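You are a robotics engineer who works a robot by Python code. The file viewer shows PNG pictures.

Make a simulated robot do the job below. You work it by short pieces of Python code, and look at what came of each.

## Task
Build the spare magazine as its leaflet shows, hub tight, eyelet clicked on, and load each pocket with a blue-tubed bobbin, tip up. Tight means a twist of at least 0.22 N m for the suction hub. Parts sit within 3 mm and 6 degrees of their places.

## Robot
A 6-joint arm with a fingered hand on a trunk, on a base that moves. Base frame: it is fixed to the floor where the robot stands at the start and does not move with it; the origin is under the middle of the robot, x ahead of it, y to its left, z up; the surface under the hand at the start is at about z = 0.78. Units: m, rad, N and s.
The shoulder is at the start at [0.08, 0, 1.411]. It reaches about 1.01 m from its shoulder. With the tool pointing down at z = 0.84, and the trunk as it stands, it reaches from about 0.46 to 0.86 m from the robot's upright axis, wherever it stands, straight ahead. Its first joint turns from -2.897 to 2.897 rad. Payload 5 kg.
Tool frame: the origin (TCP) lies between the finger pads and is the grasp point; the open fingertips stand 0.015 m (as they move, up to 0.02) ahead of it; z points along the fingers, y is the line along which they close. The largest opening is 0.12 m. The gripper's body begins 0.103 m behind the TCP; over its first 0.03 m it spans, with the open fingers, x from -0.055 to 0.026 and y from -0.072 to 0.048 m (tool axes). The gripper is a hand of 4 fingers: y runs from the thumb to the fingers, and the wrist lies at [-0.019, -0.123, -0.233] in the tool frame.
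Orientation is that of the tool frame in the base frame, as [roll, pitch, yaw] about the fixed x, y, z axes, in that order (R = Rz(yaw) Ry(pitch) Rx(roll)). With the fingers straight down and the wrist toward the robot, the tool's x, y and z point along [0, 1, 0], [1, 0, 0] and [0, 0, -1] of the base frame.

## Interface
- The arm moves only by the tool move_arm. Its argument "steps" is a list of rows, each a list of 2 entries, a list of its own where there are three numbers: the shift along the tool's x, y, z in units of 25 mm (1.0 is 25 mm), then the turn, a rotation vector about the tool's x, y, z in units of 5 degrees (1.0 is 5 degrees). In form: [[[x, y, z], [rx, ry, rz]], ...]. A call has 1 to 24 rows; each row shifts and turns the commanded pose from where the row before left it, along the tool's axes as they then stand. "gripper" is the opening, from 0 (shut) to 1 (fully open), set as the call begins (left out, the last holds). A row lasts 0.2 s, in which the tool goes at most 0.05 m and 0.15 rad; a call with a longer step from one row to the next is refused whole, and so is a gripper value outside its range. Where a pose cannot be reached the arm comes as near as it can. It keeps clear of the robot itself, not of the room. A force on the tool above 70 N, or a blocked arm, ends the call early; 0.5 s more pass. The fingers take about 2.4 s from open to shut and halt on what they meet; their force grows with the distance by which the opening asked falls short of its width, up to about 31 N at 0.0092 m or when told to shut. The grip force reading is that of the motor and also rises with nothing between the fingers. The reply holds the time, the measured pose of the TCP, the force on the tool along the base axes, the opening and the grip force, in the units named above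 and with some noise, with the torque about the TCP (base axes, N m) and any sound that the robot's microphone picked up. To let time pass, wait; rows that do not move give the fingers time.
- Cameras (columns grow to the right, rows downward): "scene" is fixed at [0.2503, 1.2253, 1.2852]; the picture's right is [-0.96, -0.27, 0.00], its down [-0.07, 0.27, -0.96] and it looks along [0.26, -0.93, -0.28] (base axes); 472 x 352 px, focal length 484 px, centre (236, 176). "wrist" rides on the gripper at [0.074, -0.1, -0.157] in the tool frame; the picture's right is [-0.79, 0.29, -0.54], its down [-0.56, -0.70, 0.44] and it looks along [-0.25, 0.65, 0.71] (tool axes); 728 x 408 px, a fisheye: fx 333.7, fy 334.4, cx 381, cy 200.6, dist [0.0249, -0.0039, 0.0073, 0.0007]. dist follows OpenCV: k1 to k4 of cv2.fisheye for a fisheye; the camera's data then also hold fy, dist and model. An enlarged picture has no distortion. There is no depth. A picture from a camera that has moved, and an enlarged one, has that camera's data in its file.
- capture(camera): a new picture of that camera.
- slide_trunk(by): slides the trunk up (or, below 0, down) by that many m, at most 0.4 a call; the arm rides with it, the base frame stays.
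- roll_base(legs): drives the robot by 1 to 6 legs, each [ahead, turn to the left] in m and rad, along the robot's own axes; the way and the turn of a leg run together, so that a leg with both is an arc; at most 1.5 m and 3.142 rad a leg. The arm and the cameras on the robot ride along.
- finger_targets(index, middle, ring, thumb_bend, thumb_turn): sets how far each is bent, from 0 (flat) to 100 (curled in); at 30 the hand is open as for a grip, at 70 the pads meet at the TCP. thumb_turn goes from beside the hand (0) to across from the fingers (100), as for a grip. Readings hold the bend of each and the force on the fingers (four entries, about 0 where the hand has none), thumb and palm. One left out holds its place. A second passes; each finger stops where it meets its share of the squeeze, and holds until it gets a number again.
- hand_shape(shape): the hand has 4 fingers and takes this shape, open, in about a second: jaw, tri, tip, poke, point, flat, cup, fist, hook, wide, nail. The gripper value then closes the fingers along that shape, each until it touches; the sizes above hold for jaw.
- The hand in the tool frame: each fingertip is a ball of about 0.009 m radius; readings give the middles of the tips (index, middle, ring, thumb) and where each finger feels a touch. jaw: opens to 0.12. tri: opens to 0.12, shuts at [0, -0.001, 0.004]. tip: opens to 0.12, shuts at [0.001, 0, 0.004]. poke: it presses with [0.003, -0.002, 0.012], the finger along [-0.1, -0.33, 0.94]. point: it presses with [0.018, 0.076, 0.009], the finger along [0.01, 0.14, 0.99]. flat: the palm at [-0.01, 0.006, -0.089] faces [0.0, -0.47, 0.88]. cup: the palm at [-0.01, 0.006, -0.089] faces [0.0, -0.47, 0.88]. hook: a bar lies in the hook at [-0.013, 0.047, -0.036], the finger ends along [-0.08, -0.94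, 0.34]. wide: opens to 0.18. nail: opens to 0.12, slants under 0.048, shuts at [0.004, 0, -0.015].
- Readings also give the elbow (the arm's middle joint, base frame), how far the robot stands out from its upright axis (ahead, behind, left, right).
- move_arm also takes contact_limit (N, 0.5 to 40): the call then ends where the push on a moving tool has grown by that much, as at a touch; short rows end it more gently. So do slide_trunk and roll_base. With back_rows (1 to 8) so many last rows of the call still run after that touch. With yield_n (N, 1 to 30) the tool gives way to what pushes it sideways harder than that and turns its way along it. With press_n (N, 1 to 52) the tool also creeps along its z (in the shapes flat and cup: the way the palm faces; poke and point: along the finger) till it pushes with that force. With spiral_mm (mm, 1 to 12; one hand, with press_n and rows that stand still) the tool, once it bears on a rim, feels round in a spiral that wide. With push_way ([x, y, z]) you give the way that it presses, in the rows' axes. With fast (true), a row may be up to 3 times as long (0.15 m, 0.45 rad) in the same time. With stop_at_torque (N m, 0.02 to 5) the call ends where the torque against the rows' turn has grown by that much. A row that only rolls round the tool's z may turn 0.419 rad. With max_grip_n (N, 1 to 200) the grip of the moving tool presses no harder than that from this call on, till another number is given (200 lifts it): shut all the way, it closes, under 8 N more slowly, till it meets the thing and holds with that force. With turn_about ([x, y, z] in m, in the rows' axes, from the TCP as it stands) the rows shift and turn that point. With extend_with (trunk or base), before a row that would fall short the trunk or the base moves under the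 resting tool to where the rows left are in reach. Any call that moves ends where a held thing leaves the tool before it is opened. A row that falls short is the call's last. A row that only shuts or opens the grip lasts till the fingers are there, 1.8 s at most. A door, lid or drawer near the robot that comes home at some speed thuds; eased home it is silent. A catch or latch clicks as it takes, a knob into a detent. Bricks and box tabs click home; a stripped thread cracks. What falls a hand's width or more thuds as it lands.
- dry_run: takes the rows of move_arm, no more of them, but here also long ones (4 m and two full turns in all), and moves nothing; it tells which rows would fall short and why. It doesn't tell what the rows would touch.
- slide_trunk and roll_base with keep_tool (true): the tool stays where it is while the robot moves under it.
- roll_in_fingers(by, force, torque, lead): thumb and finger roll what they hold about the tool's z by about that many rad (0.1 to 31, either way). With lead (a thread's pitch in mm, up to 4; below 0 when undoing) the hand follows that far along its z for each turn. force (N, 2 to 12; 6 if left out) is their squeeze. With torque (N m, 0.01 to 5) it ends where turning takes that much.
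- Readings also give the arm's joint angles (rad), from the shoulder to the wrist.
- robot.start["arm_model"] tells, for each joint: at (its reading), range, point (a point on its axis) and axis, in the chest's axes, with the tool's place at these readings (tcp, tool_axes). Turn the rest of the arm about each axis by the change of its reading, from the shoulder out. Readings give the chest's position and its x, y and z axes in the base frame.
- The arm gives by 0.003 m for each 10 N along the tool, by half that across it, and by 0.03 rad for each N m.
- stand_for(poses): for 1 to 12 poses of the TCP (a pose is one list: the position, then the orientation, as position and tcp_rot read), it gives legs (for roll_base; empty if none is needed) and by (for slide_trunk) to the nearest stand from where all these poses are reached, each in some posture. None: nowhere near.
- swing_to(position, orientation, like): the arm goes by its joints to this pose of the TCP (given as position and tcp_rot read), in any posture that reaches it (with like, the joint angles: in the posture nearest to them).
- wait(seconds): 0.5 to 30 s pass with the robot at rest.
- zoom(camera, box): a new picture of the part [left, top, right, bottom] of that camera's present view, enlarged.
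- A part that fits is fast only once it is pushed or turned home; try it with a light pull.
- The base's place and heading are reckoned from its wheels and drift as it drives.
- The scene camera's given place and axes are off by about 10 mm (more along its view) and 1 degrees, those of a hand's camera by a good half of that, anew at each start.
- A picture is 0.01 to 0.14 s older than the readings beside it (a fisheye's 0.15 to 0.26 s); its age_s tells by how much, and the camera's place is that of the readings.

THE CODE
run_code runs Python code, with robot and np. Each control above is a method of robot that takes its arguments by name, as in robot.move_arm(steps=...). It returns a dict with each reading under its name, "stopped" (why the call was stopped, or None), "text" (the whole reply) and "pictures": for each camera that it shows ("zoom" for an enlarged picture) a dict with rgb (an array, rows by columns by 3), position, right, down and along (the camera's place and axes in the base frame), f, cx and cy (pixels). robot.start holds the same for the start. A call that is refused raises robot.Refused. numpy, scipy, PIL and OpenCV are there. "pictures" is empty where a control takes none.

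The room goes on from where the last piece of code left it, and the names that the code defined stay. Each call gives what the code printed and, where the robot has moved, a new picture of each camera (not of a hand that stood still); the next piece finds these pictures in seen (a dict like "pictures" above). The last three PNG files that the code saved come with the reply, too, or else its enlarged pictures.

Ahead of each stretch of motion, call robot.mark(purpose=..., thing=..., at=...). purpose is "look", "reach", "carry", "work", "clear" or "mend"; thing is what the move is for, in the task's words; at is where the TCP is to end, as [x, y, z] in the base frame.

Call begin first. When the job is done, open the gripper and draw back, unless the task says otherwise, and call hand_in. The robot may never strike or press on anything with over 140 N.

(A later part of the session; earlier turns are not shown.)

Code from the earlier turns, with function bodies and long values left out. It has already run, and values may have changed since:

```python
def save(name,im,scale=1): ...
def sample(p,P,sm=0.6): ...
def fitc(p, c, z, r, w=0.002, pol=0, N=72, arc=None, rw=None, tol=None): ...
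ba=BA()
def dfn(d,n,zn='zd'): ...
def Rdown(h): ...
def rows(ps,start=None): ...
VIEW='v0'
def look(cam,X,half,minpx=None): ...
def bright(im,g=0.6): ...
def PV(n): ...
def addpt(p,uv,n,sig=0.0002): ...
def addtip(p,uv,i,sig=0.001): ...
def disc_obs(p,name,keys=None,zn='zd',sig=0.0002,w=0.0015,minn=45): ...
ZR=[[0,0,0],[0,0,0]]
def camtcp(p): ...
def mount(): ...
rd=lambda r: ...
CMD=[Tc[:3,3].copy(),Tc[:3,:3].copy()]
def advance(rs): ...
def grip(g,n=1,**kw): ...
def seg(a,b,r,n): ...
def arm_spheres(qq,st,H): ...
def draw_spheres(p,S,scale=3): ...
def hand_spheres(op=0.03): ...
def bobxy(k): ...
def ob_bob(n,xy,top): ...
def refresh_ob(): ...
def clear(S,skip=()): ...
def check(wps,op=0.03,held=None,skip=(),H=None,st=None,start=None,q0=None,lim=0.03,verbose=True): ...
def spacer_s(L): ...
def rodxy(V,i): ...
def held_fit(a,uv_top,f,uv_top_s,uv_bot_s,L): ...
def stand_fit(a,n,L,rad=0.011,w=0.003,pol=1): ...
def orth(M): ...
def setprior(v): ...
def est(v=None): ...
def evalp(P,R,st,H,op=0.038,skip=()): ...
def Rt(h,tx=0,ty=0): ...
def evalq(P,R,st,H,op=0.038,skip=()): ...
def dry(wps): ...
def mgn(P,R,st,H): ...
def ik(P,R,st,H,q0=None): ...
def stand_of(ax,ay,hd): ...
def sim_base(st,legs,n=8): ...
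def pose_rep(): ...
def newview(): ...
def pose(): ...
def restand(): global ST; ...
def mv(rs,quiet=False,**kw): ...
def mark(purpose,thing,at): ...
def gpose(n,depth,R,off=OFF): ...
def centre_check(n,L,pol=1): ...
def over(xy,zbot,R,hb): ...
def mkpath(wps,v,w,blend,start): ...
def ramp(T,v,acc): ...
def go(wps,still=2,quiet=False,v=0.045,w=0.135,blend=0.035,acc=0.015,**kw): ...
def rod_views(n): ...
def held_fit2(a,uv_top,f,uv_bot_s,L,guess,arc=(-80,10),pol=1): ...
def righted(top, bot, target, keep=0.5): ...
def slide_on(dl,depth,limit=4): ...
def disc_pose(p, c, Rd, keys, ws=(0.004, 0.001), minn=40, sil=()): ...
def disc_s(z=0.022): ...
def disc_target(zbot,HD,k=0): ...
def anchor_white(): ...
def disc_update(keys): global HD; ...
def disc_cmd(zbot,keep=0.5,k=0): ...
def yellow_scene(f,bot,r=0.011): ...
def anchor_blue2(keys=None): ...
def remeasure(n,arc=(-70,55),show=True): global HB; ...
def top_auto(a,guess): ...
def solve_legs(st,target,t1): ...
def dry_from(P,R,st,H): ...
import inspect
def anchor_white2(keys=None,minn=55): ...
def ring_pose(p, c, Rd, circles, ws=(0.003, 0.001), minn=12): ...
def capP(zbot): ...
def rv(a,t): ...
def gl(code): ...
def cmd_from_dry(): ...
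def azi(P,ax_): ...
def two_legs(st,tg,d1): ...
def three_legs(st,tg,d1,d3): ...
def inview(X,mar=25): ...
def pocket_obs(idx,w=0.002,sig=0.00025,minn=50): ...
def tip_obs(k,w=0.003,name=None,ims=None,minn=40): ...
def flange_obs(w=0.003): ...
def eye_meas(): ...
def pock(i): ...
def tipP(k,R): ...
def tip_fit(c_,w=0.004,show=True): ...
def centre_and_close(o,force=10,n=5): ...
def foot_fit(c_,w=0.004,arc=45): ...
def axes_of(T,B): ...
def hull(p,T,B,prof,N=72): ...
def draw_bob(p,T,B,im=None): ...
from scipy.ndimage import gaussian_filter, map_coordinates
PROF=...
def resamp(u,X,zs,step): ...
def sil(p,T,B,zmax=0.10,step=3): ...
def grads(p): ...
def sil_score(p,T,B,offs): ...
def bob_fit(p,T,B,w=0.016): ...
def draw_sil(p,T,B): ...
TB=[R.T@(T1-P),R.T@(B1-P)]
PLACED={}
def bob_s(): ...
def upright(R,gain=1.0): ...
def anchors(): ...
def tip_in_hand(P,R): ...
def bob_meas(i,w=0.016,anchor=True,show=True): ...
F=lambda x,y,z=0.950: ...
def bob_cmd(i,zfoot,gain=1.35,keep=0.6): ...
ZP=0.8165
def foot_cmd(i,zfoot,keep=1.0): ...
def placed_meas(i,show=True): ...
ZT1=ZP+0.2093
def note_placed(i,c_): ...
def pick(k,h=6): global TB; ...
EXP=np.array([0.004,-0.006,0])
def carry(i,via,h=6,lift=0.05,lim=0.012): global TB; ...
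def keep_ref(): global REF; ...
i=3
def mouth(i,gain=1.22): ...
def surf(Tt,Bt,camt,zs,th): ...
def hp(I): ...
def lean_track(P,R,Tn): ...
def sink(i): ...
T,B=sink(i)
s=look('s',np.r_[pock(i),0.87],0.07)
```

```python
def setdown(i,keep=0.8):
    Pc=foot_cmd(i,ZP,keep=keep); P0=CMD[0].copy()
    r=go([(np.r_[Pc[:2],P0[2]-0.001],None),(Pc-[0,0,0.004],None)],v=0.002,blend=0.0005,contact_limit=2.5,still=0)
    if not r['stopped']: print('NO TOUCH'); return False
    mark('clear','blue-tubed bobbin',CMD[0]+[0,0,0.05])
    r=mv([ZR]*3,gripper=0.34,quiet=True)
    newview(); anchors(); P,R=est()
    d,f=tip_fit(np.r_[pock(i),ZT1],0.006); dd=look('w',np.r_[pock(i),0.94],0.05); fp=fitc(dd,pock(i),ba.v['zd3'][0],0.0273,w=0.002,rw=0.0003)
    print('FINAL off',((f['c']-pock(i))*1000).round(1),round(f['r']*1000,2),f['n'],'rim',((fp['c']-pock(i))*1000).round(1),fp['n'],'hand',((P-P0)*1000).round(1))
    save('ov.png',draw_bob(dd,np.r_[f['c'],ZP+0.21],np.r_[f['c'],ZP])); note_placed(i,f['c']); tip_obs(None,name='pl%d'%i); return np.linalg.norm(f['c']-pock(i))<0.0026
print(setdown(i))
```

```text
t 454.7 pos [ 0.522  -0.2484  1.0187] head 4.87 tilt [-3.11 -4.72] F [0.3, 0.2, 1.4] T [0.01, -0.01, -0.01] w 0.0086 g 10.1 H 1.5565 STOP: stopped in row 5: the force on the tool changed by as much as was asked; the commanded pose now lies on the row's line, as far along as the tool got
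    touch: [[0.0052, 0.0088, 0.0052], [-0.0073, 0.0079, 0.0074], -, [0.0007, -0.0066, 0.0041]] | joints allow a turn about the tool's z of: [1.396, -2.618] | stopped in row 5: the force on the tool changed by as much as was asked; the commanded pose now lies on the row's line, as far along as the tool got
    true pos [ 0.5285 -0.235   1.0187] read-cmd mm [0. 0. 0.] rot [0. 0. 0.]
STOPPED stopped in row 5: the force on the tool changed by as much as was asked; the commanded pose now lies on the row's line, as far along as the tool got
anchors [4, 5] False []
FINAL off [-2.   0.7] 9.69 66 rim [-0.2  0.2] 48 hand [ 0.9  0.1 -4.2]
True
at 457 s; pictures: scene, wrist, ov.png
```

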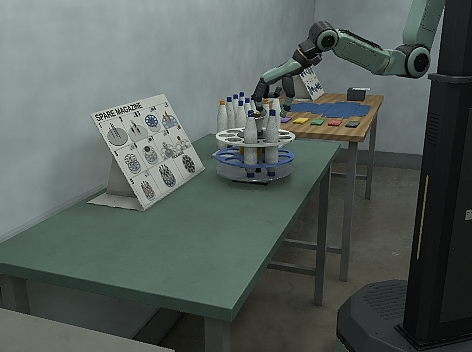

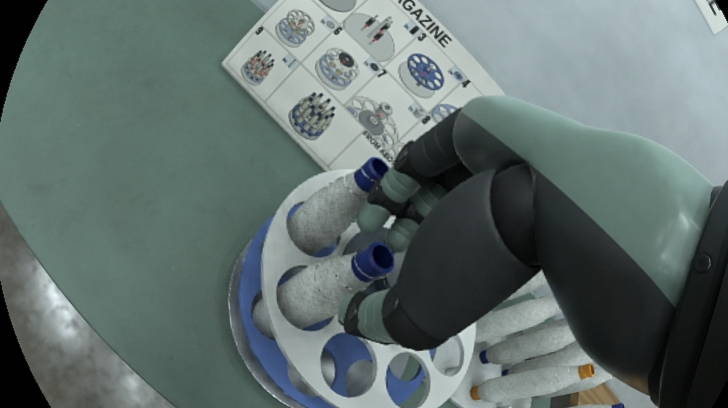

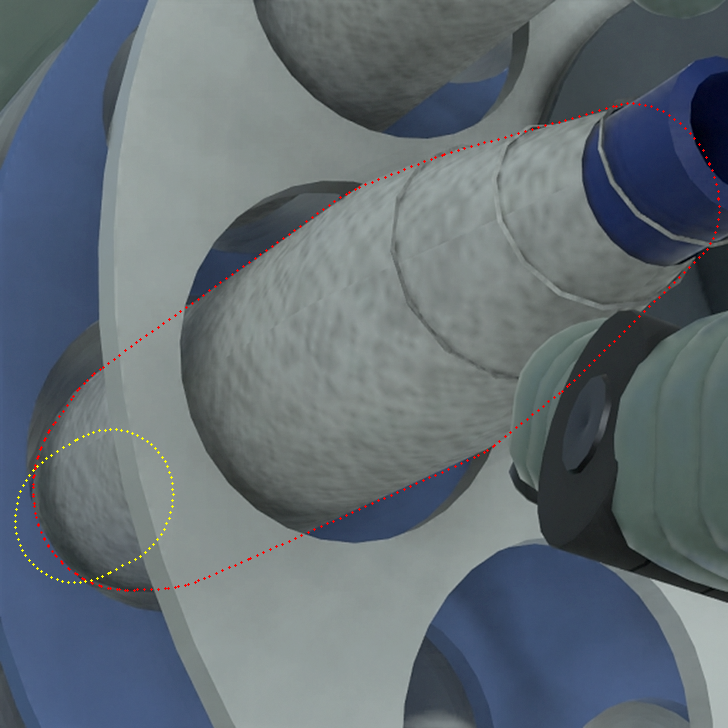

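```python
EXP=np.array([0.009,-0.012,0])
i=4
if pick('32'): print(carry(i,[(0.548,-0.745,0.88),(0.54,-0.60,0.945),(0.506,-0.38)],lift=0.06))
```

```text
ik err 0.0001 margin 0.47 q_end [-0.47  0.34  0.    1.46  0.39 -1.28 -0.66] {'bob32': 6, 'pl3': 8, 'bob31': 14, 'pl2': 14}
t 460.8 pos [ 0.5993 -0.7727  0.9969] head 4.65 tilt [-0.46 -0.  ] F [-0.1, 0.2, -0.5] T [0.01, -0.03, 0.0] w 0.0434 g 0.1 H 1.5566 STOP: None
    mean force: [-0.09, 0.05, -0.28] | joints allow a turn about the tool's z of: [2.618, -1.396]
    true pos [ 0.6183 -0.7573  0.9969] read-cmd mm [ 1.  -0.8  2.4] rot [-0.46 -0.01  0.02]
tip in tool [ 1.6 -3.2 -4.5] 65 9.68
t 462.7 pos [ 0.5976 -0.77    0.9954] head 4.65 tilt [-0.46 -0.  ] F [1.3, 0.0, 0.6] T [-0.04, -0.08, 0.04] w 0.0083 g 7.1 H 1.5566 STOP: None
    mean force: [0.04, 0.02, 0.33] | touch: [[0.005, 0.0059, 0.0052], [-0.0059, 0.0087, 0.0115], -, [-0.0009, -0.0106, 0.0036]] | joints allow a turn about the tool's z of: [2.618, -1.396]
    true pos [ 0.6165 -0.7546  0.9954] read-cmd mm [3.2 0.1 3.4] rot [-0.46 -0.01  0.02]
[[0.0104, 0.0101, 0.0043], [-0.0114, 0.0125, 0.0049], [-0.0337, -0.008, -0.067], [0.0004, -0.0182, 0.005]] [1.5, 6.0, 0.0, 0.0, 6.4, 0.0]
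tip [-2.8 -0.4 -6.5] foot [ -0.7   0.5 203.5]
ik err 0.0001 margin 0.24 q_end [-1.6   0.17  0.    2.18 -0.34 -1.71  0.31] {'whitedisc': 12, 'pl3': 24, 'cap2': 28}
t 467.7 pos [ 0.5009 -0.3038  1.1477] head 4.58 tilt [-2.48 -3.5 ] F [-0.3, 0.4, -0.7] T [-0.01, 0.03, 0.0] w 0.0055 g 10.1 H 1.5566 STOP: None
    mean force: [-0.38, 0.11, -0.97] | touch: [[0.0061, 0.0056, 0.0048], [-0.0073, 0.0076, 0.0084], -, [0.0001, -0.0095, 0.0047]] | joints allow a turn about the tool's z of: [0.698, -1.571]
    true pos [ 0.5087 -0.2908  1.1477] read-cmd mm [ 3.3  0.5 -0.3] rot [-0.33  0.21 -0.14]
[[0.0124, 0.0091, 0.0054], [-0.0121, 0.0128, 0.0061], [-0.0336, -0.0051, -0.0779], [-0.0002, -0.0165, 0.0044]] [2.6, 8.1, 0.0, 0.0, 10.3, 0.0]
False
at 468 s; pictures: scene, wrist, pick.png
```

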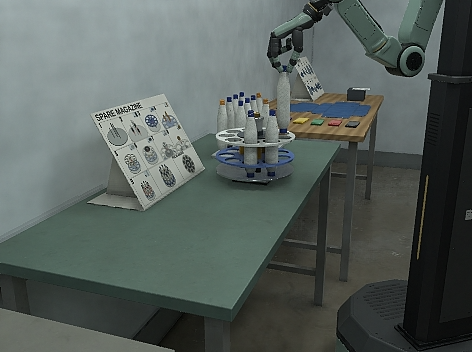

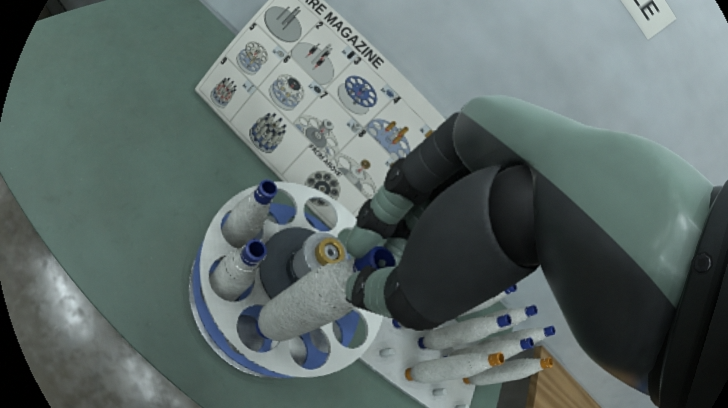

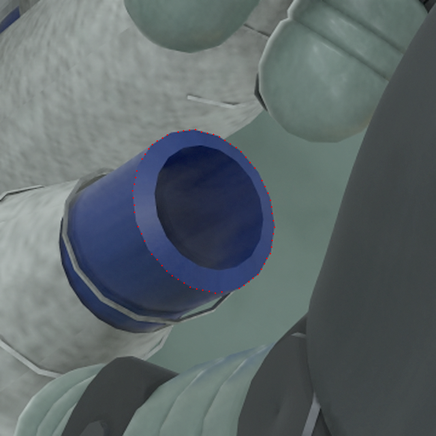

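```python
T,B=bob_meas(i,w=0.02); keep_ref(); print(cmd_from_dry()[0]-CMD[0])
```

```text
anchors [0, 1, 5, 6] True [2, 3]
foot off mm [ 0.4 -2.6] z 0.9446 tip off [3.9 0.8] q [0.313 0.194 0.078] in tool [-2.6  1.1 -6.5] [  4.6 -14.8 202.8] err [ 3.3  0.5 -0. ]
[0.0023 0.0007 0.0004]
at 468 s; pictures: scene, wrist, ov.png
```

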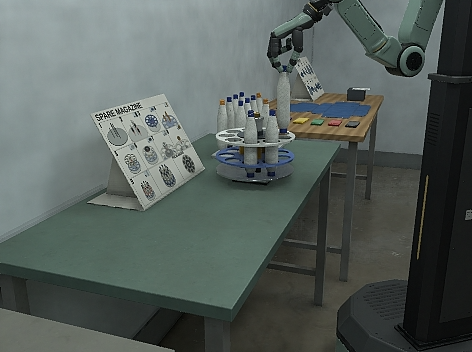

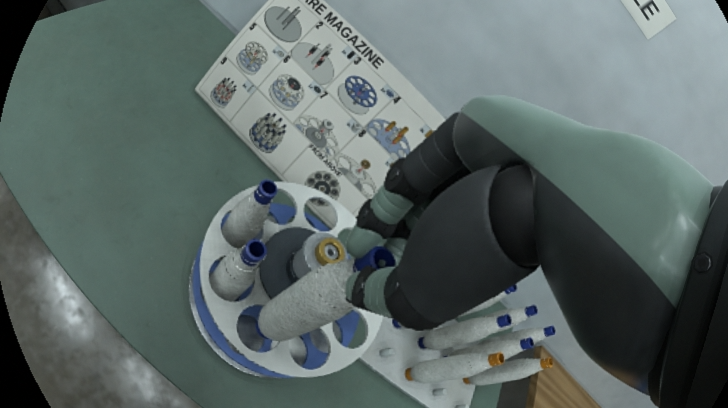

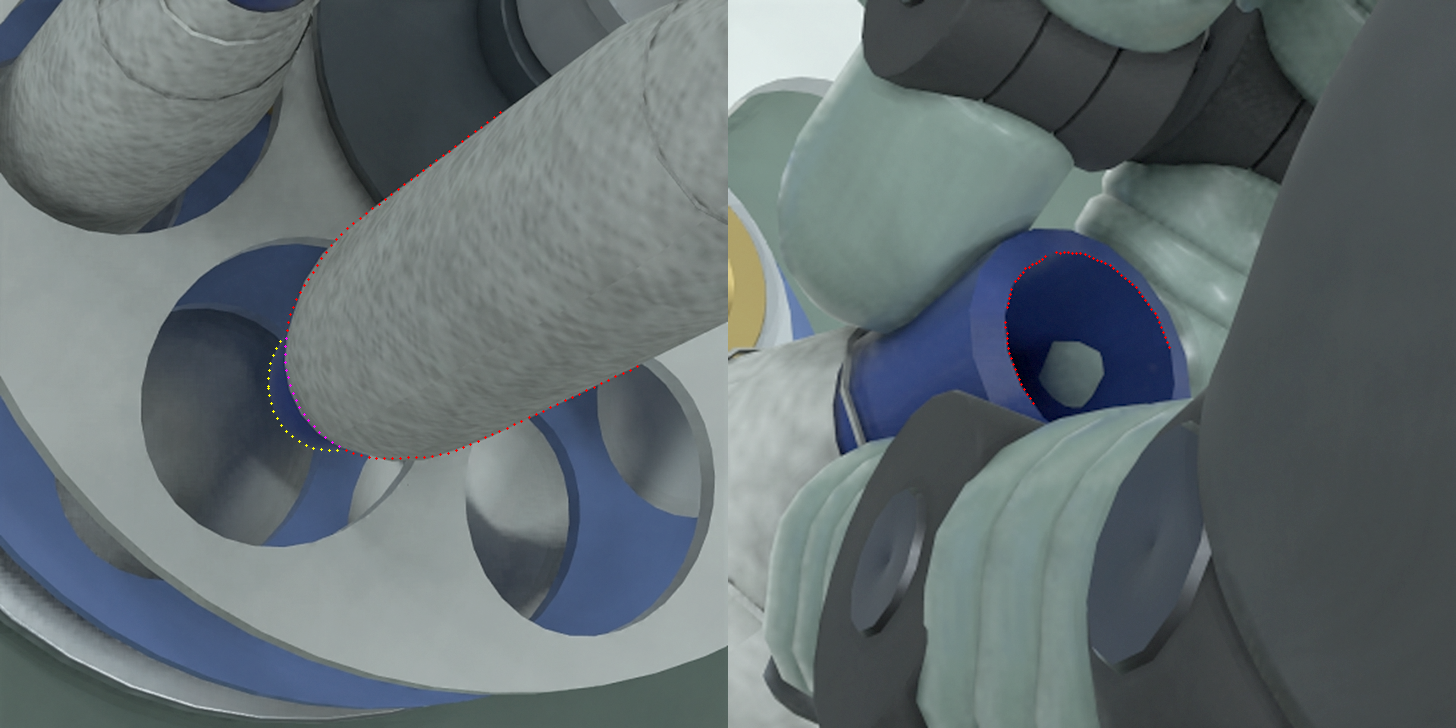

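```python
def resync():
    dc=cmd_from_dry()[0]-CMD[0]
    if np.linalg.norm(dc)>0.001: CMD[0]=CMD[0]+0.8*dc
def sink(i,gain=1.1):
    resync(); Pc,Rc=bob_cmd(i,ZP+0.005,gain=gain,keep=0.6)
    r=go([(np.r_[Pc[:2],CMD[0][2]-0.025],Rc),(Pc,Rc)],v=0.02,w=0.035,acc=0.004,blend=0.012,still=2)
    newview(); anchors(); P,R=est(); T,d,f=tip_in_hand(P,R); Tn=R.T@(T-P); c,ncc=lean_track(P,R,Tn); B0=P+R@TB[1]
    if ncc>0.5: TB[1]=TB[1]+np.r_[c,0]
    TB[0]=Tn; B=P+R@TB[1]
    print('foot off (rigid)',((B0[:2]-pock(i))*1000).round(1),'tracked',((B[:2]-pock(i))*1000).round(1),'ncc',round(ncc,2),'z',B[2].round(4),'tip off',((T[:2]-pock(i))*1000).round(1),'err',((P-CMD[0])*1000).round(1))
    dd=look('w',np.r_[pock(i),0.94],0.05); save('sink.png',draw_bob(dd,T,B)); return (not r['stopped']) and ncc>0.6 and np.linalg.norm(B[:2]-pock(i))<0.004 and abs(r['contact_force'][2])<4
ok=sink(i); print(ok)
if ok: print(setdown(i))
```

```text
t 470.4 pos [ 0.4977 -0.305   1.0253] head 4.57 tilt [-1.34 -4.85] F [-0.8, 0.0, -1.0] T [-0.01, -0.02, 0.01] w 0.0056 g 9.9 H 1.5566 STOP: None
    mean force: [0.16, 0.01, -0.9] | touch: [[0.0063, 0.0053, 0.0053], [-0.0083, 0.0087, 0.0074], -, [0.0004, -0.0088, 0.0038]] | joints allow a turn about the tool's z of: [1.222, -2.094]
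    true pos [ 0.5056 -0.2921  1.0253] read-cmd mm [ 1.5 -0.6  0.2] rot [-0.18 -0.06 -0.09]
anchors [0, 4, 5] True [2, 3]
foot off (rigid) [ 2. -0.] tracked [ 0.3 -2. ] ncc 0.8 z 0.8219 tip off [ 1. -1.] err [ 1.7 -0.9  0.2]
True
t 472.2 pos [ 0.4975 -0.3034  1.019 ] head 4.68 tilt [-1.32 -4.97] F [0.5, 0.2, 0.4] T [0.02, 0.0, -0.05] w 0.0056 g 10.5 H 1.5565 STOP: stopped in row 6: the force on the tool changed by as much as was asked; the commanded pose now lies on the row's line, as far along as the tool got
    touch: [[0.0063, 0.0049, 0.0058], [-0.0075, 0.0085, 0.0086], -, [-0.0013, -0.009, 0.0038]] | joints allow a turn about the tool's z of: [1.222, -2.094] | stopped in row 6: the force on the tool changed by as much as was asked; the commanded pose now lies on the row's line, as far along as the tool got
    true pos [ 0.5053 -0.2906  1.019 ] read-cmd mm [0. 0. 0.] rot [0. 0. 0.]
STOPPED stopped in row 6: the force on the tool changed by as much as was asked; the commanded pose now lies on the row's line, as far along as the tool got
anchors [] True [2, 3]
FINAL off [0.4 0.4] 9.69 49 rim [0.1 0. ] 47 hand [ 0.1  0.2 -5. ]
True
at 474 s; pictures: scene, wrist, sink.png, ov.png
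```

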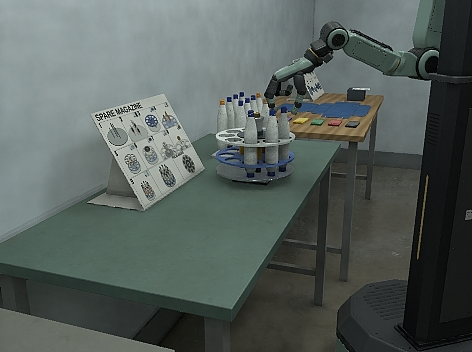

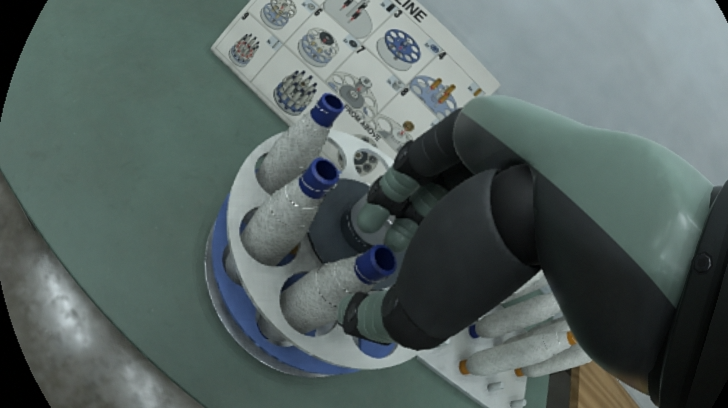

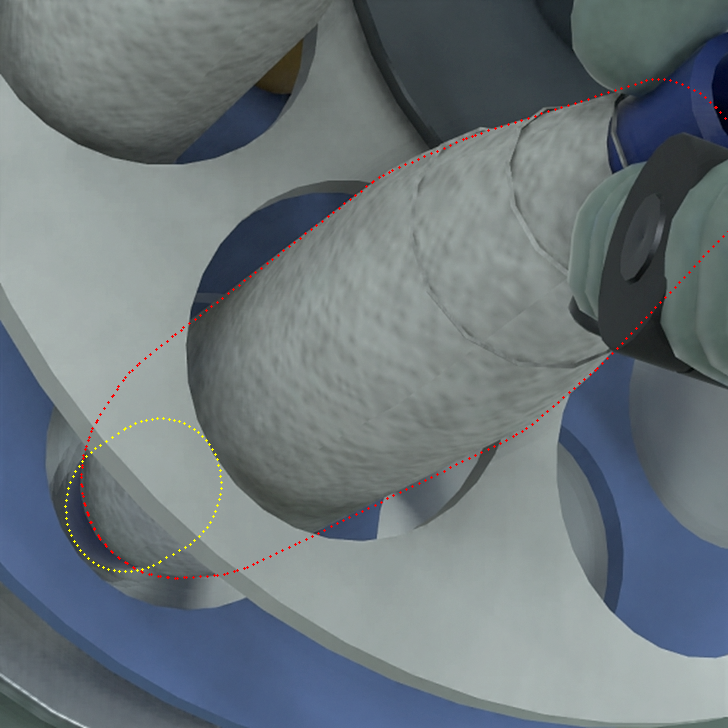

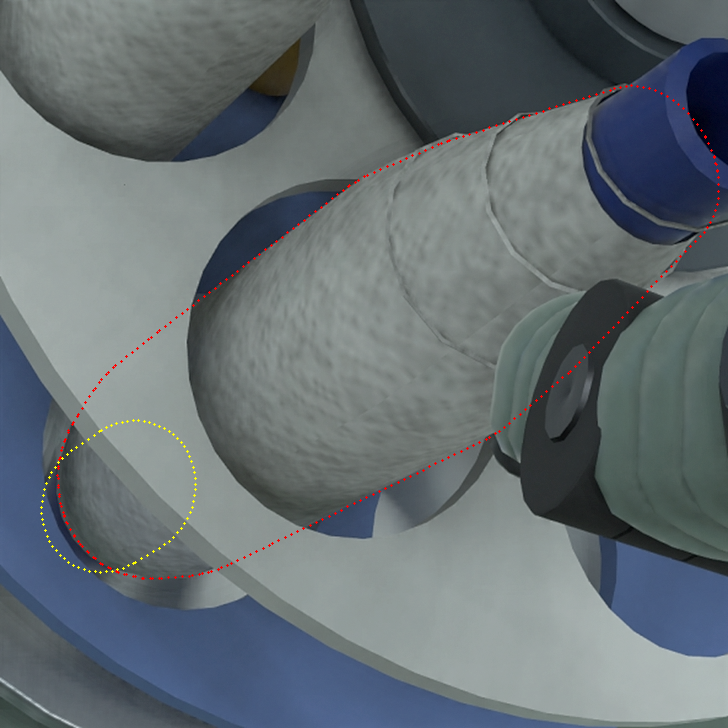

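```python
exec(inspect.getsource(carry).replace("0.006<r['gripper_width']","0.003<r['gripper_width']"))
_pick=pick
EXP=np.array([0.009,-0.014,0])
print({j:((ba.v['pl%d'%j][:2]-pock(j))*1000).round(1).tolist()+[ba.v['pl%d'%j][2].round(4)] for j in PLACED})
resync()
i=1
if pick('01'): print(carry(i,[(0.708,-0.50,0.93),(0.70,-0.44,0.951),(0.692,-0.28)],lift=0.07))
```

```text
{2: [0.7, 2.0, np.float64(1.0259)], 3: [-2.0, 0.5, np.float64(1.0259)], 4: [0.4, 0.4, np.float64(1.0258)]}
ik err 0.0001 margin 0.52 q_end [-0.92  0.4   0.    1.37  0.13 -1.14 -0.21] {'bob01': 6, 'pl4': 8, 'bob00': 14, 'pl3': 19}
t 477.2 pos [ 0.6961 -0.5573  0.9959] head 4.54 tilt [0.04 0.21] F [-0.5, -0.4, -0.7] T [-0.02, -0.02, 0.02] w 0.0408 g 0.1 H 1.5566 STOP: None
    mean force: [0.46, -0.18, -0.06] | joints allow a turn about the tool's z of: [1.92, -1.222]
    true pos [ 0.7099 -0.5397  0.9959] read-cmd mm [-0.4 -1.5  1.4] rot [ 0.04  0.21 -0.1 ]
tip in tool [ 0.1  0.4 -5.6] 68 9.71
t 479.1 pos [ 0.6958 -0.5567  0.9946] head 4.65 tilt [-0.12  0.02] F [-0.6, 0.6, 0.9] T [-0.03, -0.06, -0.01] w 0.0085 g 7.1 H 1.5566 STOP: None
    mean force: [0.18, 0.11, 0.29] | touch: [[0.0057, 0.0082, 0.0058], [-0.0054, 0.0087, 0.0134], -, [0.0011, -0.0091, 0.0038]] | joints allow a turn about the tool's z of: [1.92, -1.222]
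    true pos [ 0.7096 -0.5391  0.9946] read-cmd mm [-0.6 -1.5  1.5] rot [-0.12  0.02  0.01]
[[0.0106, 0.0138, 0.0057], [-0.0127, 0.0127, 0.0057], [-0.0327, -0.0074, -0.069], [-0.0001, -0.017, 0.0047]] [2.3, 6.1, 0.0, 0.1, 7.7, 0.1]
tip [-0.6 -0.2 -7.8] foot [  0.1   0.2 202.2]
ik err 0.0000 margin 0.51 q_end [-1.55  0.5   0.    1.65 -0.31 -1.49  0.34] {'whitedisc': 12, 'pl2': 24, 'cap2': 24, 'bob11': 35}
t 483.5 pos [ 0.6484 -0.2394  1.1457] head 4.53 tilt [-2.17 -3.88] F [0.8, 0.4, -1.4] T [-0.02, 0.0, 0.0] w 0.007 g 10.2 H 1.5566 STOP: None
    mean force: [-0.26, -0.02, -0.96] | touch: [[0.0063, 0.008, 0.0046], [-0.0067, 0.007, 0.0092], -, [0.0013, -0.0091, 0.0048]] | joints allow a turn about the tool's z of: [1.745, -2.269]
    true pos [ 0.6547 -0.223   1.1457] read-cmd mm [ 1.4  1.9 -1.2] rot [-0.06  0.38 -0.2 ]
[[0.0109, 0.0122, 0.0046], [-0.011, 0.0121, 0.0043], [-0.0331, -0.0053, -0.0778], [-0.0002, -0.0159, 0.004]] [4.0, 10.1, 0.1, 0.0, 10.2, 0.0]
anchors [8] False [2]
foot off mm [3.7 2.6] z 0.9436 tip off [2.1 0.7] q [0.271 0.189 0.077] in tool [-1.1  1.  -7.7] [  9.8 -10.9 201.6] err [ 1.8  1.1 -1.2]
True
at 483 s; pictures: scene, wrist, pick.png, ov.png
```

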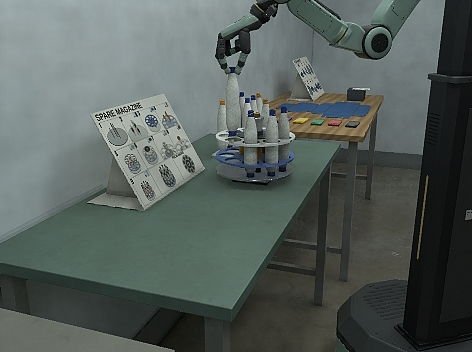

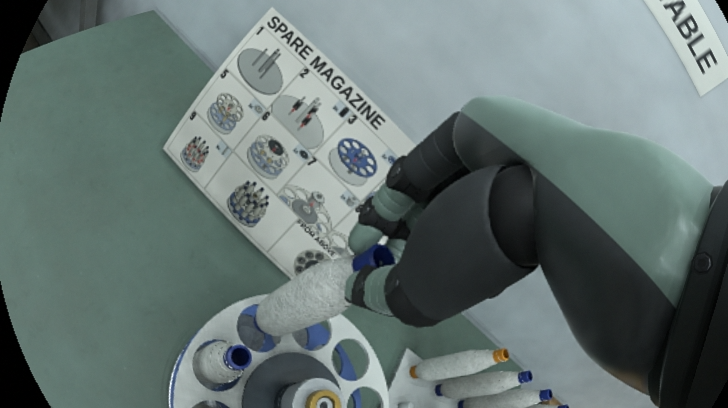

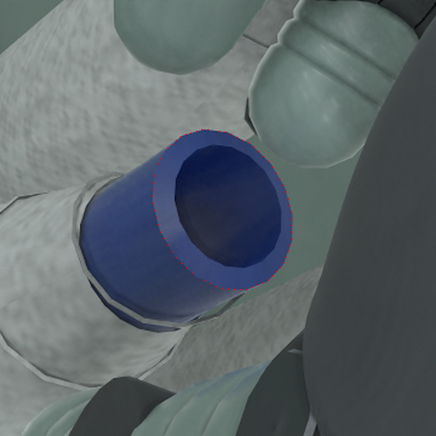

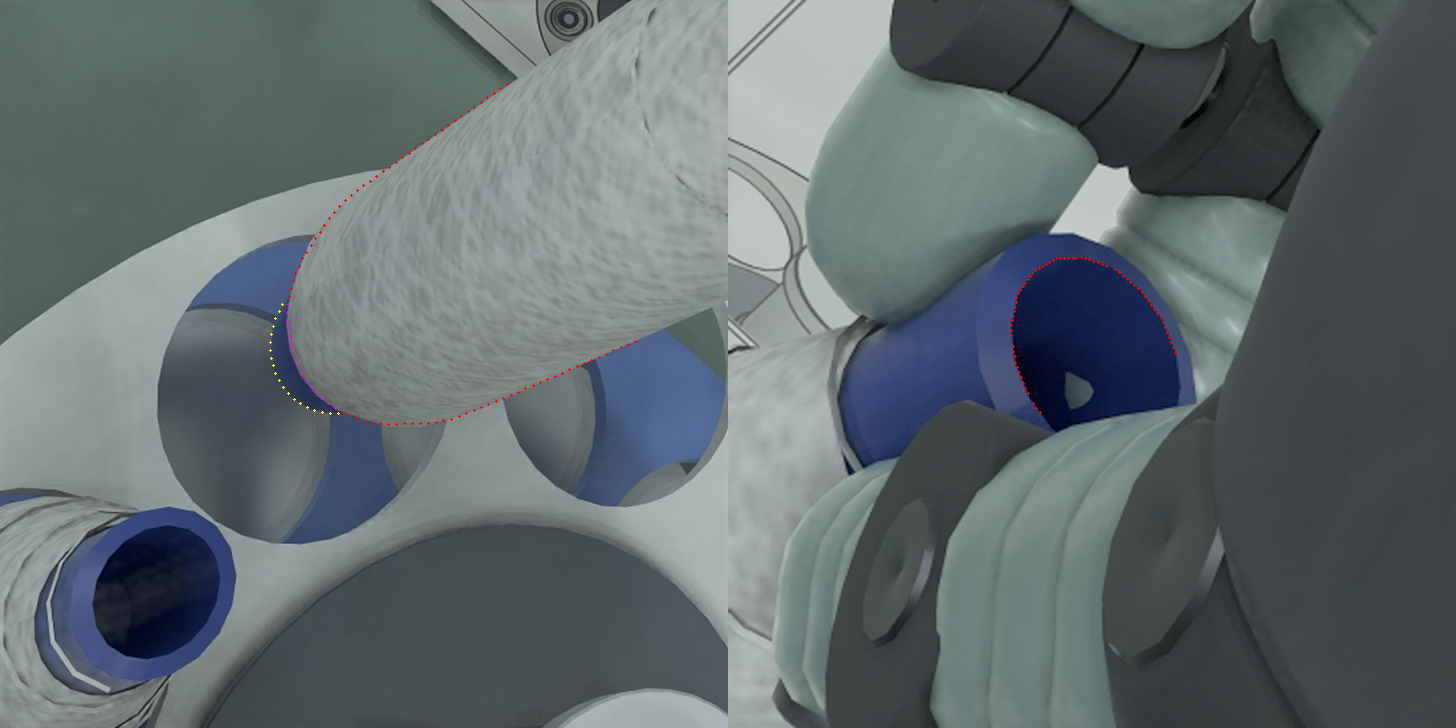

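```python
ok=sink(i); print(ok)
if ok: print(setdown(i))
```

```text
t 486.1 pos [ 0.6438 -0.2418  1.0237] head 4.48 tilt [-2.84 -3.35] F [-0.7, -0.3, -0.5] T [-0.02, 0.02, -0.02] w 0.0079 g 9.9 H 1.5566 STOP: None
    mean force: [0.29, -0.42, -1.24] | touch: [[0.0058, 0.0083, 0.004], [-0.0067, 0.0078, 0.0086], -, [0.0012, -0.0086, 0.0034]] | joints allow a turn about the tool's z of: [1.396, -1.92]
    true pos [ 0.6502 -0.2255  1.0237] read-cmd mm [-1.6 -0.2 -0.7] rot [-0.17  0.42 -0.29]
anchors [] False [2]
foot off (rigid) [-1.2 -1.5] tracked [-1.2 -1.5] ncc 0.29 z 0.8217 tip off [-0.5 -1.5] err [ 0.2 -0.3 -0.5]
False
at 486 s; pictures: scene, wrist, sink.png
```

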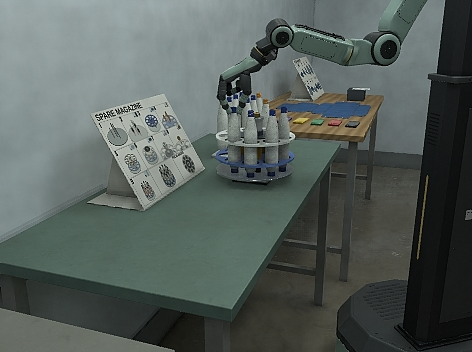

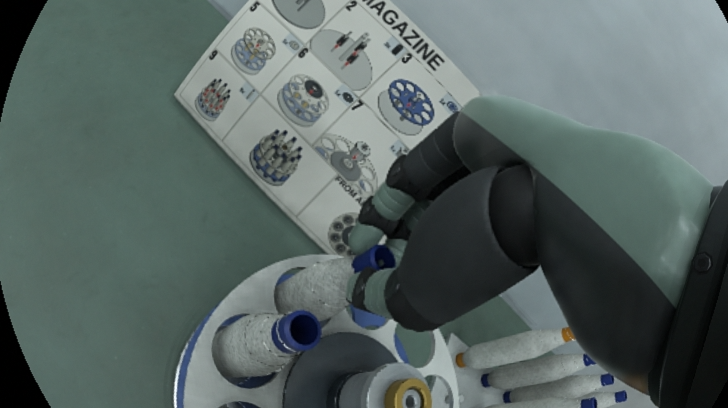

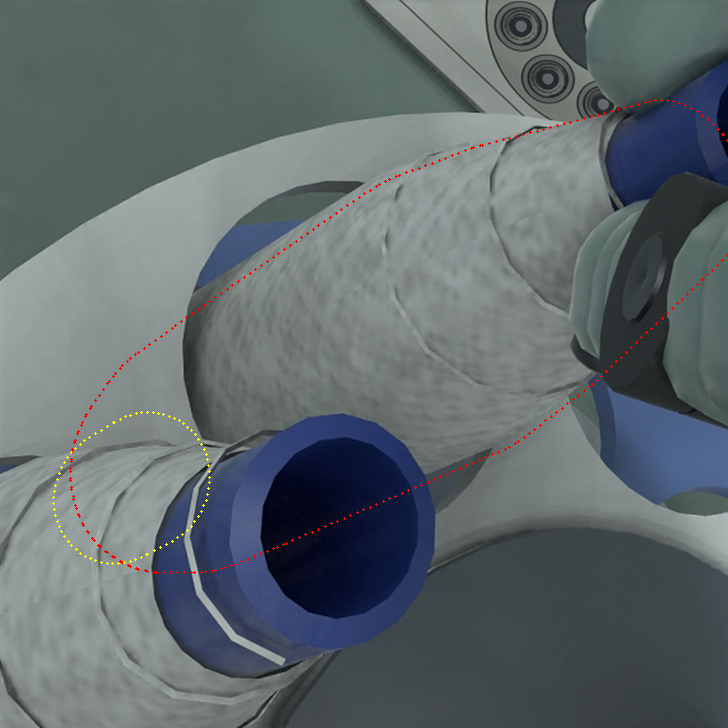

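```python
def occl_mask(p,Xw):
    # True where the line of sight passes a placed bobbin
    o=p['position']; m=np.zeros(Xw.shape[:-1],bool)
    for j in PLACED:
        c=ba.v['pl%d'%j][:2]
        for z,r_ in ((1.027,0.0115),(1.017,0.0115),(1.008,0.0125),(0.995,0.015),(0.98,0.0185),(0.965,0.021),(0.95,0.022)):
            t=(z-o[2])/(Xw[...,2]-o[2]); q=o[:2]+t[...,None]*(Xw[...,:2]-o[:2]); m|=(t<1)&(np.linalg.norm(q-c,axis=-1)<r_+0.002)
    return m
def lean_track(P,R,Tn):
    p0,P0,R0_,(Tt,Bt)=REF; X,Z=surf(Tt,Bt,R0_.T@(p0['position']-P0),np.arange(0.108,0.140,0.0005),np.radians(np.arange(-50,45,1.0)))
    p1=look('w',P+R@(0.45*Bt+0.55*Tt),0.05); ok=~(occl_mask(p0,X@R0_.T+P0)|occl_mask(p1,X@R.T+P))
    def nm(I):
        I=np.nan_to_num(I); I=(I-gaussian_filter(I*ok,5)/np.maximum(gaussian_filter(ok*1.,5),1e-3))[ok]; s=1.5*np.median(np.abs(I))*2; I=np.clip(I,-s,s); return (I-I.mean())/I.std()
    I0=nm(sample(p0,X@R0_.T+P0).mean(-1)); fr=(Z/0.21)[...,None]; dT=Tn-Tt; c=np.zeros(2)
    for ww,st in ((0.007,0.0005),(0.0005,0.0001)):
        g=np.arange(-ww,ww+1e-9,st); offs=np.stack(np.meshgrid(g,g),-1).reshape(-1,2)+c
        sc=[(I0*nm(sample(p1,(X+fr*dT+(1-fr)*np.r_[o,0])@R.T+P).mean(-1))).mean() for o in offs]; c=offs[np.argmax(sc)]
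    return c,max(sc)
def rim_obs(i,arc=(-100,100)):
    cc,z,r_=dfn('white3','p%d'%i,'zd3')(ba.v); d=look('w',np.r_[cc,z],0.036); az=np.degrees(np.arctan2(*(d['position'][:2]-cc)[::-1]))
    f=fitc(d,cc,z,r_,w=0.002,rw=0.0002,arc=(az+arc[0],az+arc[1]),pol=1)
    if f and f['n']>=30 and f['rms']<0.00015 and abs(f['r']-r_)<0.0005: ba.add_c(f,dfn('white3','p%d'%i,'zd3'),0.00025,'rim%d'%i+VIEW); return (f['c']-cc)*1000
print(rim_obs(i,(-120,-10)),rim_obs(i,(10,120)))
ba.solve(5); P,R=est(); T,d,f=tip_in_hand(P,R); Tn=R.T@(T-P); c,ncc=lean_track(P,R,Tn); print(c*1000,ncc)
B=P+R@(REF[3][1]+np.r_[c,0]); print('foot',(B[:2]-pock(i))*1000,'tip',(T[:2]-pock(i))*1000)
dd=look('w',np.r_[pock(i),0.94],0.05); save('sink.png',draw_bob(dd,T,B))
s=look('s',np.r_[pock(i),0.87],0.07); save('b.png',draw_bob(s,T,B),2)
```

```text
[-0.4513 -0.1003] None
chi2 421.2 nobs 563 worst [('index_w', 270.6), ('mid_w', 260.7), ('thumb_w', 219.7), ('index_s', 169.0), ('thumb_s', 146.9), ('flangev79', 8.1)]
[ 5.6 -4.2] 0.8381192471533747
foot [-5.6824  3.8056] tip [-0.3091 -1.3697]
at 486 s; pictures: sink.png, b.png
```

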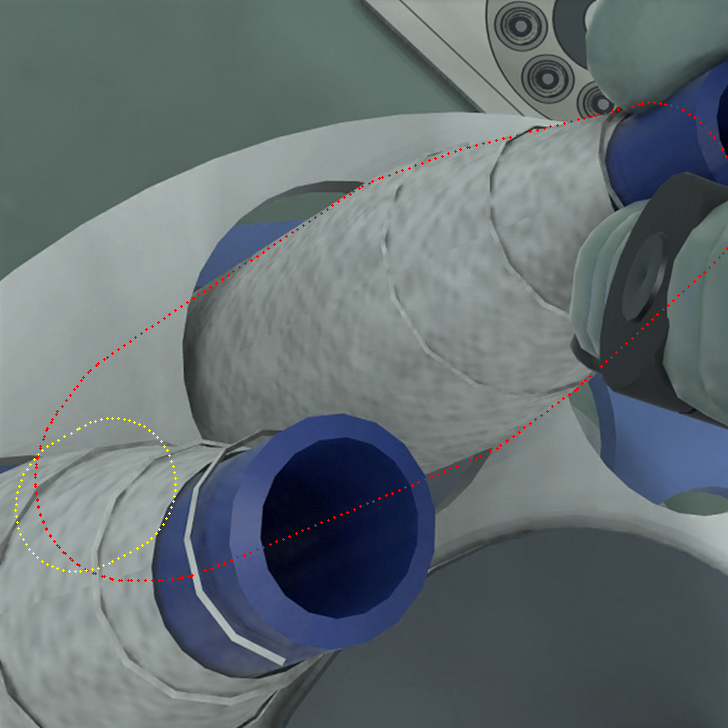

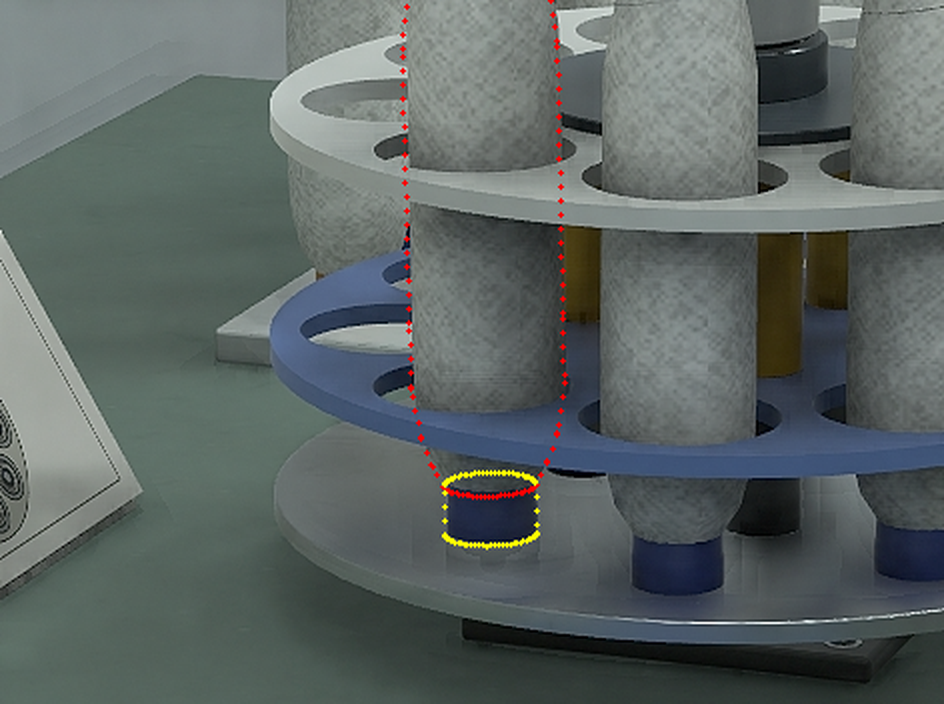

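```python
TB=[Tn,REF[3][1]+np.r_[c,0]]; keep_ref()
def track(i):
    newview(); anchors(); 
    if rim_obs(i,(-120,-10)) is not None: 
        import io,contextlib
        with contextlib.redirect_stdout(io.StringIO()): ba.solve(4)
    P,R=est(); T,d,f=tip_in_hand(P,R); Tn=R.T@(T-P); c,ncc=lean_track(P,R,Tn); B0=P+R@REF[3][1]
    if ncc>0.5: TB[1]=REF[3][1]+np.r_[c,0]
    TB[0]=Tn; B=P+R@TB[1]
    print('foot off (rigid)',((B0[:2]-pock(i))*1000).round(1),'tracked',((B[:2]-pock(i))*1000).round(1),'ncc',round(ncc,2),'z',B[2].round(4),'tip off',((T[:2]-pock(i))*1000).round(1),'err',((P-CMD[0])*1000).round(1))
    dd=look('w',np.r_[pock(i),0.94],0.05); save('sink.png',draw_bob(dd,T,B))
    if ncc>0.6: keep_ref()
    return ncc>0.6 and np.linalg.norm(B[:2]-pock(i))<0.004
def sink(i,gain=1.1):
    resync(); Pc,Rc=bob_cmd(i,ZP+0.005,gain=gain,keep=0.6)
    r=go([(np.r_[Pc[:2],CMD[0][2]-0.025],Rc),(Pc,Rc)],v=0.02,w=0.035,acc=0.004,blend=0.012,still=2)
    return track(i) and (not r['stopped']) and abs(r['contact_force'][2])<4
def reright(i):
    Pc,Rc=bob_cmd(i,ZP+0.004,gain=1.0,keep=0.8); r=go([(Pc,Rc)],v=0.005,w=0.015,acc=0.003,still=2); return track(i)
ok=reright(i); print(ok)
if ok: print(setdown(i))
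```

```text
t 487.4 pos [ 0.6466 -0.2407  1.0218] head 4.56 tilt [-4.16 -4.95] F [0.4, 0.3, -0.5] T [0.01, -0.02, -0.01] w 0.0079 g 10.1 H 1.5566 STOP: None
    mean force: [-0.14, -0.05, -0.95] | touch: [[0.0065, 0.0078, 0.0052], [-0.0074, 0.0074, 0.0087], -, [0.0009, -0.0093, 0.0045]] | joints allow a turn about the tool's z of: [1.396, -1.92]
    true pos [ 0.653  -0.2244  1.0218] read-cmd mm [ 0.6 -0.2 -1.2] rot [-0.03  0.26 -0.32]
anchors [] False [2]
foot off (rigid) [ 1.  -0.3] tracked [1.1 0.2] ncc 0.91 z 0.8188 tip off [ 0.5 -1. ] err [ 0.9 -0.9 -1.3]
True
t 488.9 pos [ 0.6472 -0.2419  1.0181] head 4.56 tilt [-4.16 -4.95] F [-0.1, -0.4, -0.2] T [-0.01, 0.05, -0.01] w 0.0086 g 10.5 H 1.5565 STOP: stopped in row 4: the force on the tool changed by as much as was asked; the commanded pose now lies on the row's line, as far along as the tool got
    touch: [[0.0051, 0.0076, 0.0048], [-0.0071, 0.007, 0.0087], -, [0.0011, -0.009, 0.0043]] | joints allow a turn about the tool's z of: [1.396, -1.92] | stopped in row 4: the force on the tool changed by as much as was asked; the commanded pose now lies on the row's line, as far along as the tool got
    true pos [ 0.6537 -0.2255  1.0181] read-cmd mm [0. 0. 0.] rot [0. 0. 0.]
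STOPPED stopped in row 4: the force on the tool changed by as much as was asked; the commanded pose now lies on the row's line, as far along as the tool got
anchors [] False [2]
FINAL off [ 0.3 -1.9] 9.68 63 rim [-0.1  0.1] 46 hand [-0.1 -1.3 -5. ]
True
at 491 s; pictures: scene, wrist, sink.png, ov.png
```

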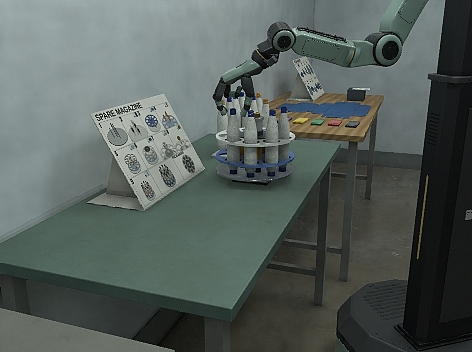

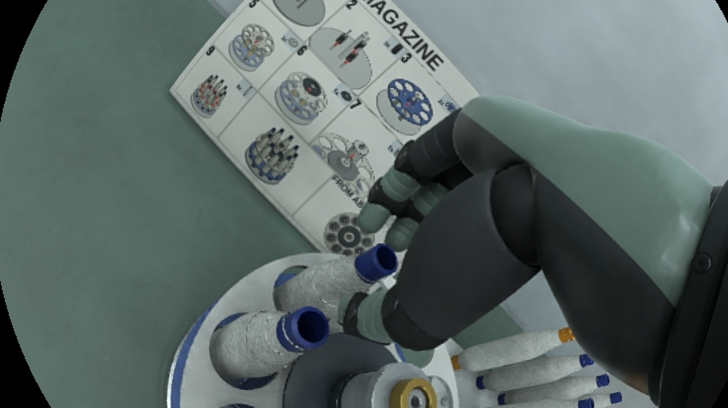

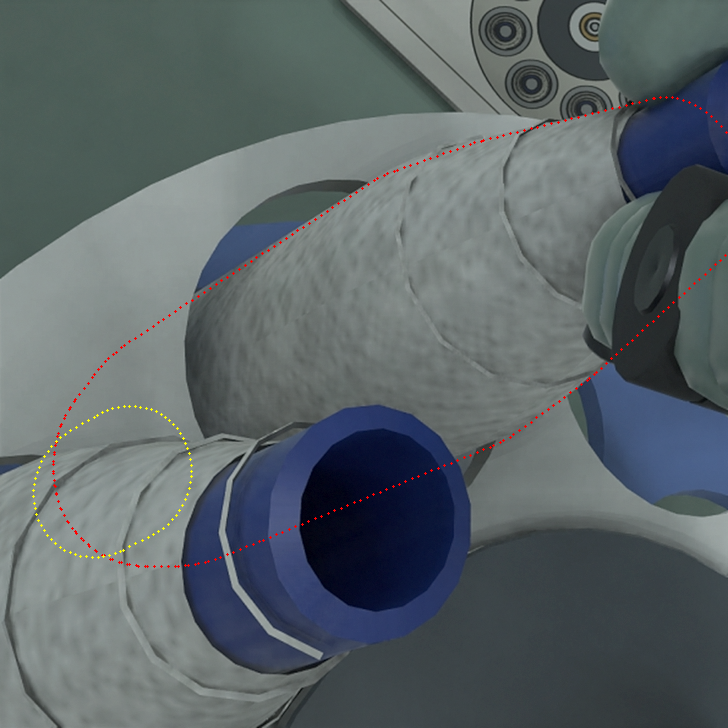

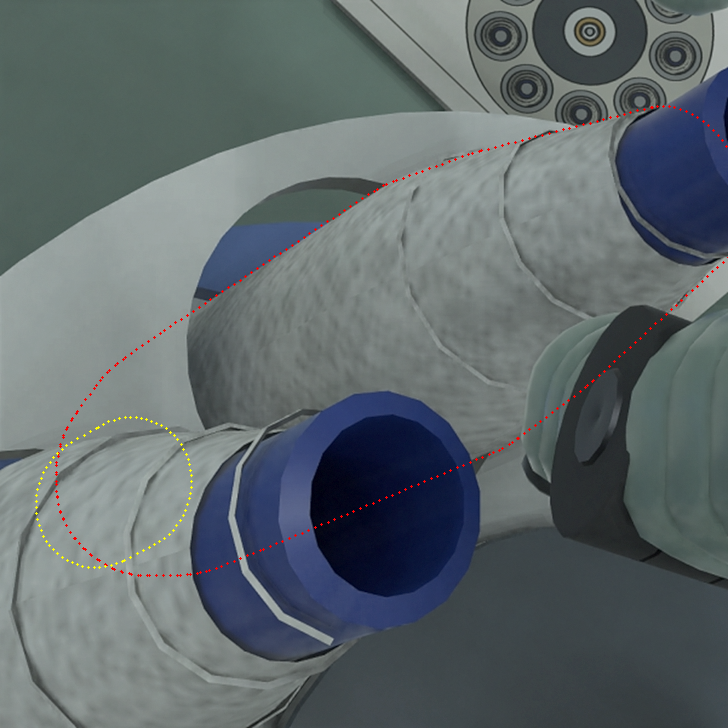

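```python
EXP=np.array([0.011,-0.015,0])
def cycle_a(k,i,via,lift=0.07):
    resync()
    return pick(k) and carry(i,via,lift=lift)
i=0; print(cycle_a('11',i,[(0.707,-0.56,0.925),(0.705,-0.46,0.951)]))
```

```text
ik err 0.0001 margin 0.69 q_end [-0.78  0.41  0.    1.35  0.21 -1.15 -0.35] {'bob11': 6, 'pl1': 9, 'pl2': 12, 'bob10': 14, 'bob12': 17}
t 494.4 pos [ 0.6898 -0.6317  0.9959] head 4.71 tilt [-0.16 -0.16] F [-0.7, 0.0, -0.1] T [-0.02, 0.01, -0.04] w 0.0428 g 0.0 H 1.5566 STOP: None
    mean force: [-0.16, 0.29, 0.06] | joints allow a turn about the tool's z of: [1.92, -1.222]
    true pos [ 0.7055 -0.6143  0.9959] read-cmd mm [ 1.2 -1.2  1.4] rot [-0.16 -0.17  0.07]
tip in tool [-0.4 -1.6 -5.3] 56 9.67
t 496.3 pos [ 0.6878 -0.6318  0.9947] head 4.71 tilt [-0.16 -0.16] F [0.5, -0.5, -0.3] T [0.02, -0.04, 0.04] w 0.0102 g 6.9 H 1.5566 STOP: None
    mean force: [0.11, 0.14, 0.5] | touch: [[0.0063, 0.008, 0.0053], [-0.007, 0.0078, 0.0084], -, [0.0001, -0.0087, 0.0039]] | joints allow a turn about the tool's z of: [1.92, -1.222]
    true pos [ 0.7035 -0.6144  0.9947] read-cmd mm [ 1.2 -1.2  1.9] rot [-0.16 -0.17  0.07]
[[0.011, 0.0141, 0.005], [-0.0128, 0.0129, 0.0049], [-0.0335, -0.0084, -0.0669], [-0.0003, -0.0176, 0.0035]] [1.5, 3.7, 0.0, 0.0, 5.3, 0.1]
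tip [-0.4  0.8 -7.6] foot [  0.8  -0.8 202.4]
ik err 0.0000 margin 0.53 q_end [-1.43  0.52  0.    1.62 -0.25 -1.45  0.24] {'whitedisc': 12, 'bob12': 17, 'pl1': 22, 'cap2': 27, 'bob21': 35}
t 500.4 pos [ 0.6818 -0.2947  1.1491] head 5.11 tilt [-2.71 -4.53] F [-0.1, 0.7, -1.3] T [0.02, 0.04, 0.01] w 0.0082 g 9.8 H 1.5566 STOP: None
    mean force: [0.09, -0.01, -0.83] | touch: [[0.0058, 0.0099, 0.0051], [-0.0073, 0.0084, 0.0077], -, [0.0016, -0.0077, 0.0039]] | joints allow a turn about the tool's z of: [1.745, -2.094]
    true pos [ 0.6895 -0.2775  1.1491] read-cmd mm [0.3 0.5 1.9] rot [-0.12  0.06  0.35]
[[0.012, 0.0128, 0.0041], [-0.0128, 0.0129, 0.0049], [-0.0323, -0.0055, -0.0771], [0.0006, -0.0153, 0.0036]] [4.8, 8.0, 0.1, 0.0, 9.0, 0.1]
anchors [0, 8] False [2, 1]
foot off mm [6.9 1.2] z 0.9468 tip off [ 0.1 -0.4] q [0.286 0.175 0.085] in tool [-0.6  1.7 -7.6] [ 11.5  -7.  201.9] err [ 0.1 -0.1  1.8]
True
at 500 s; pictures: scene, wrist, pick.png, ov.png
```

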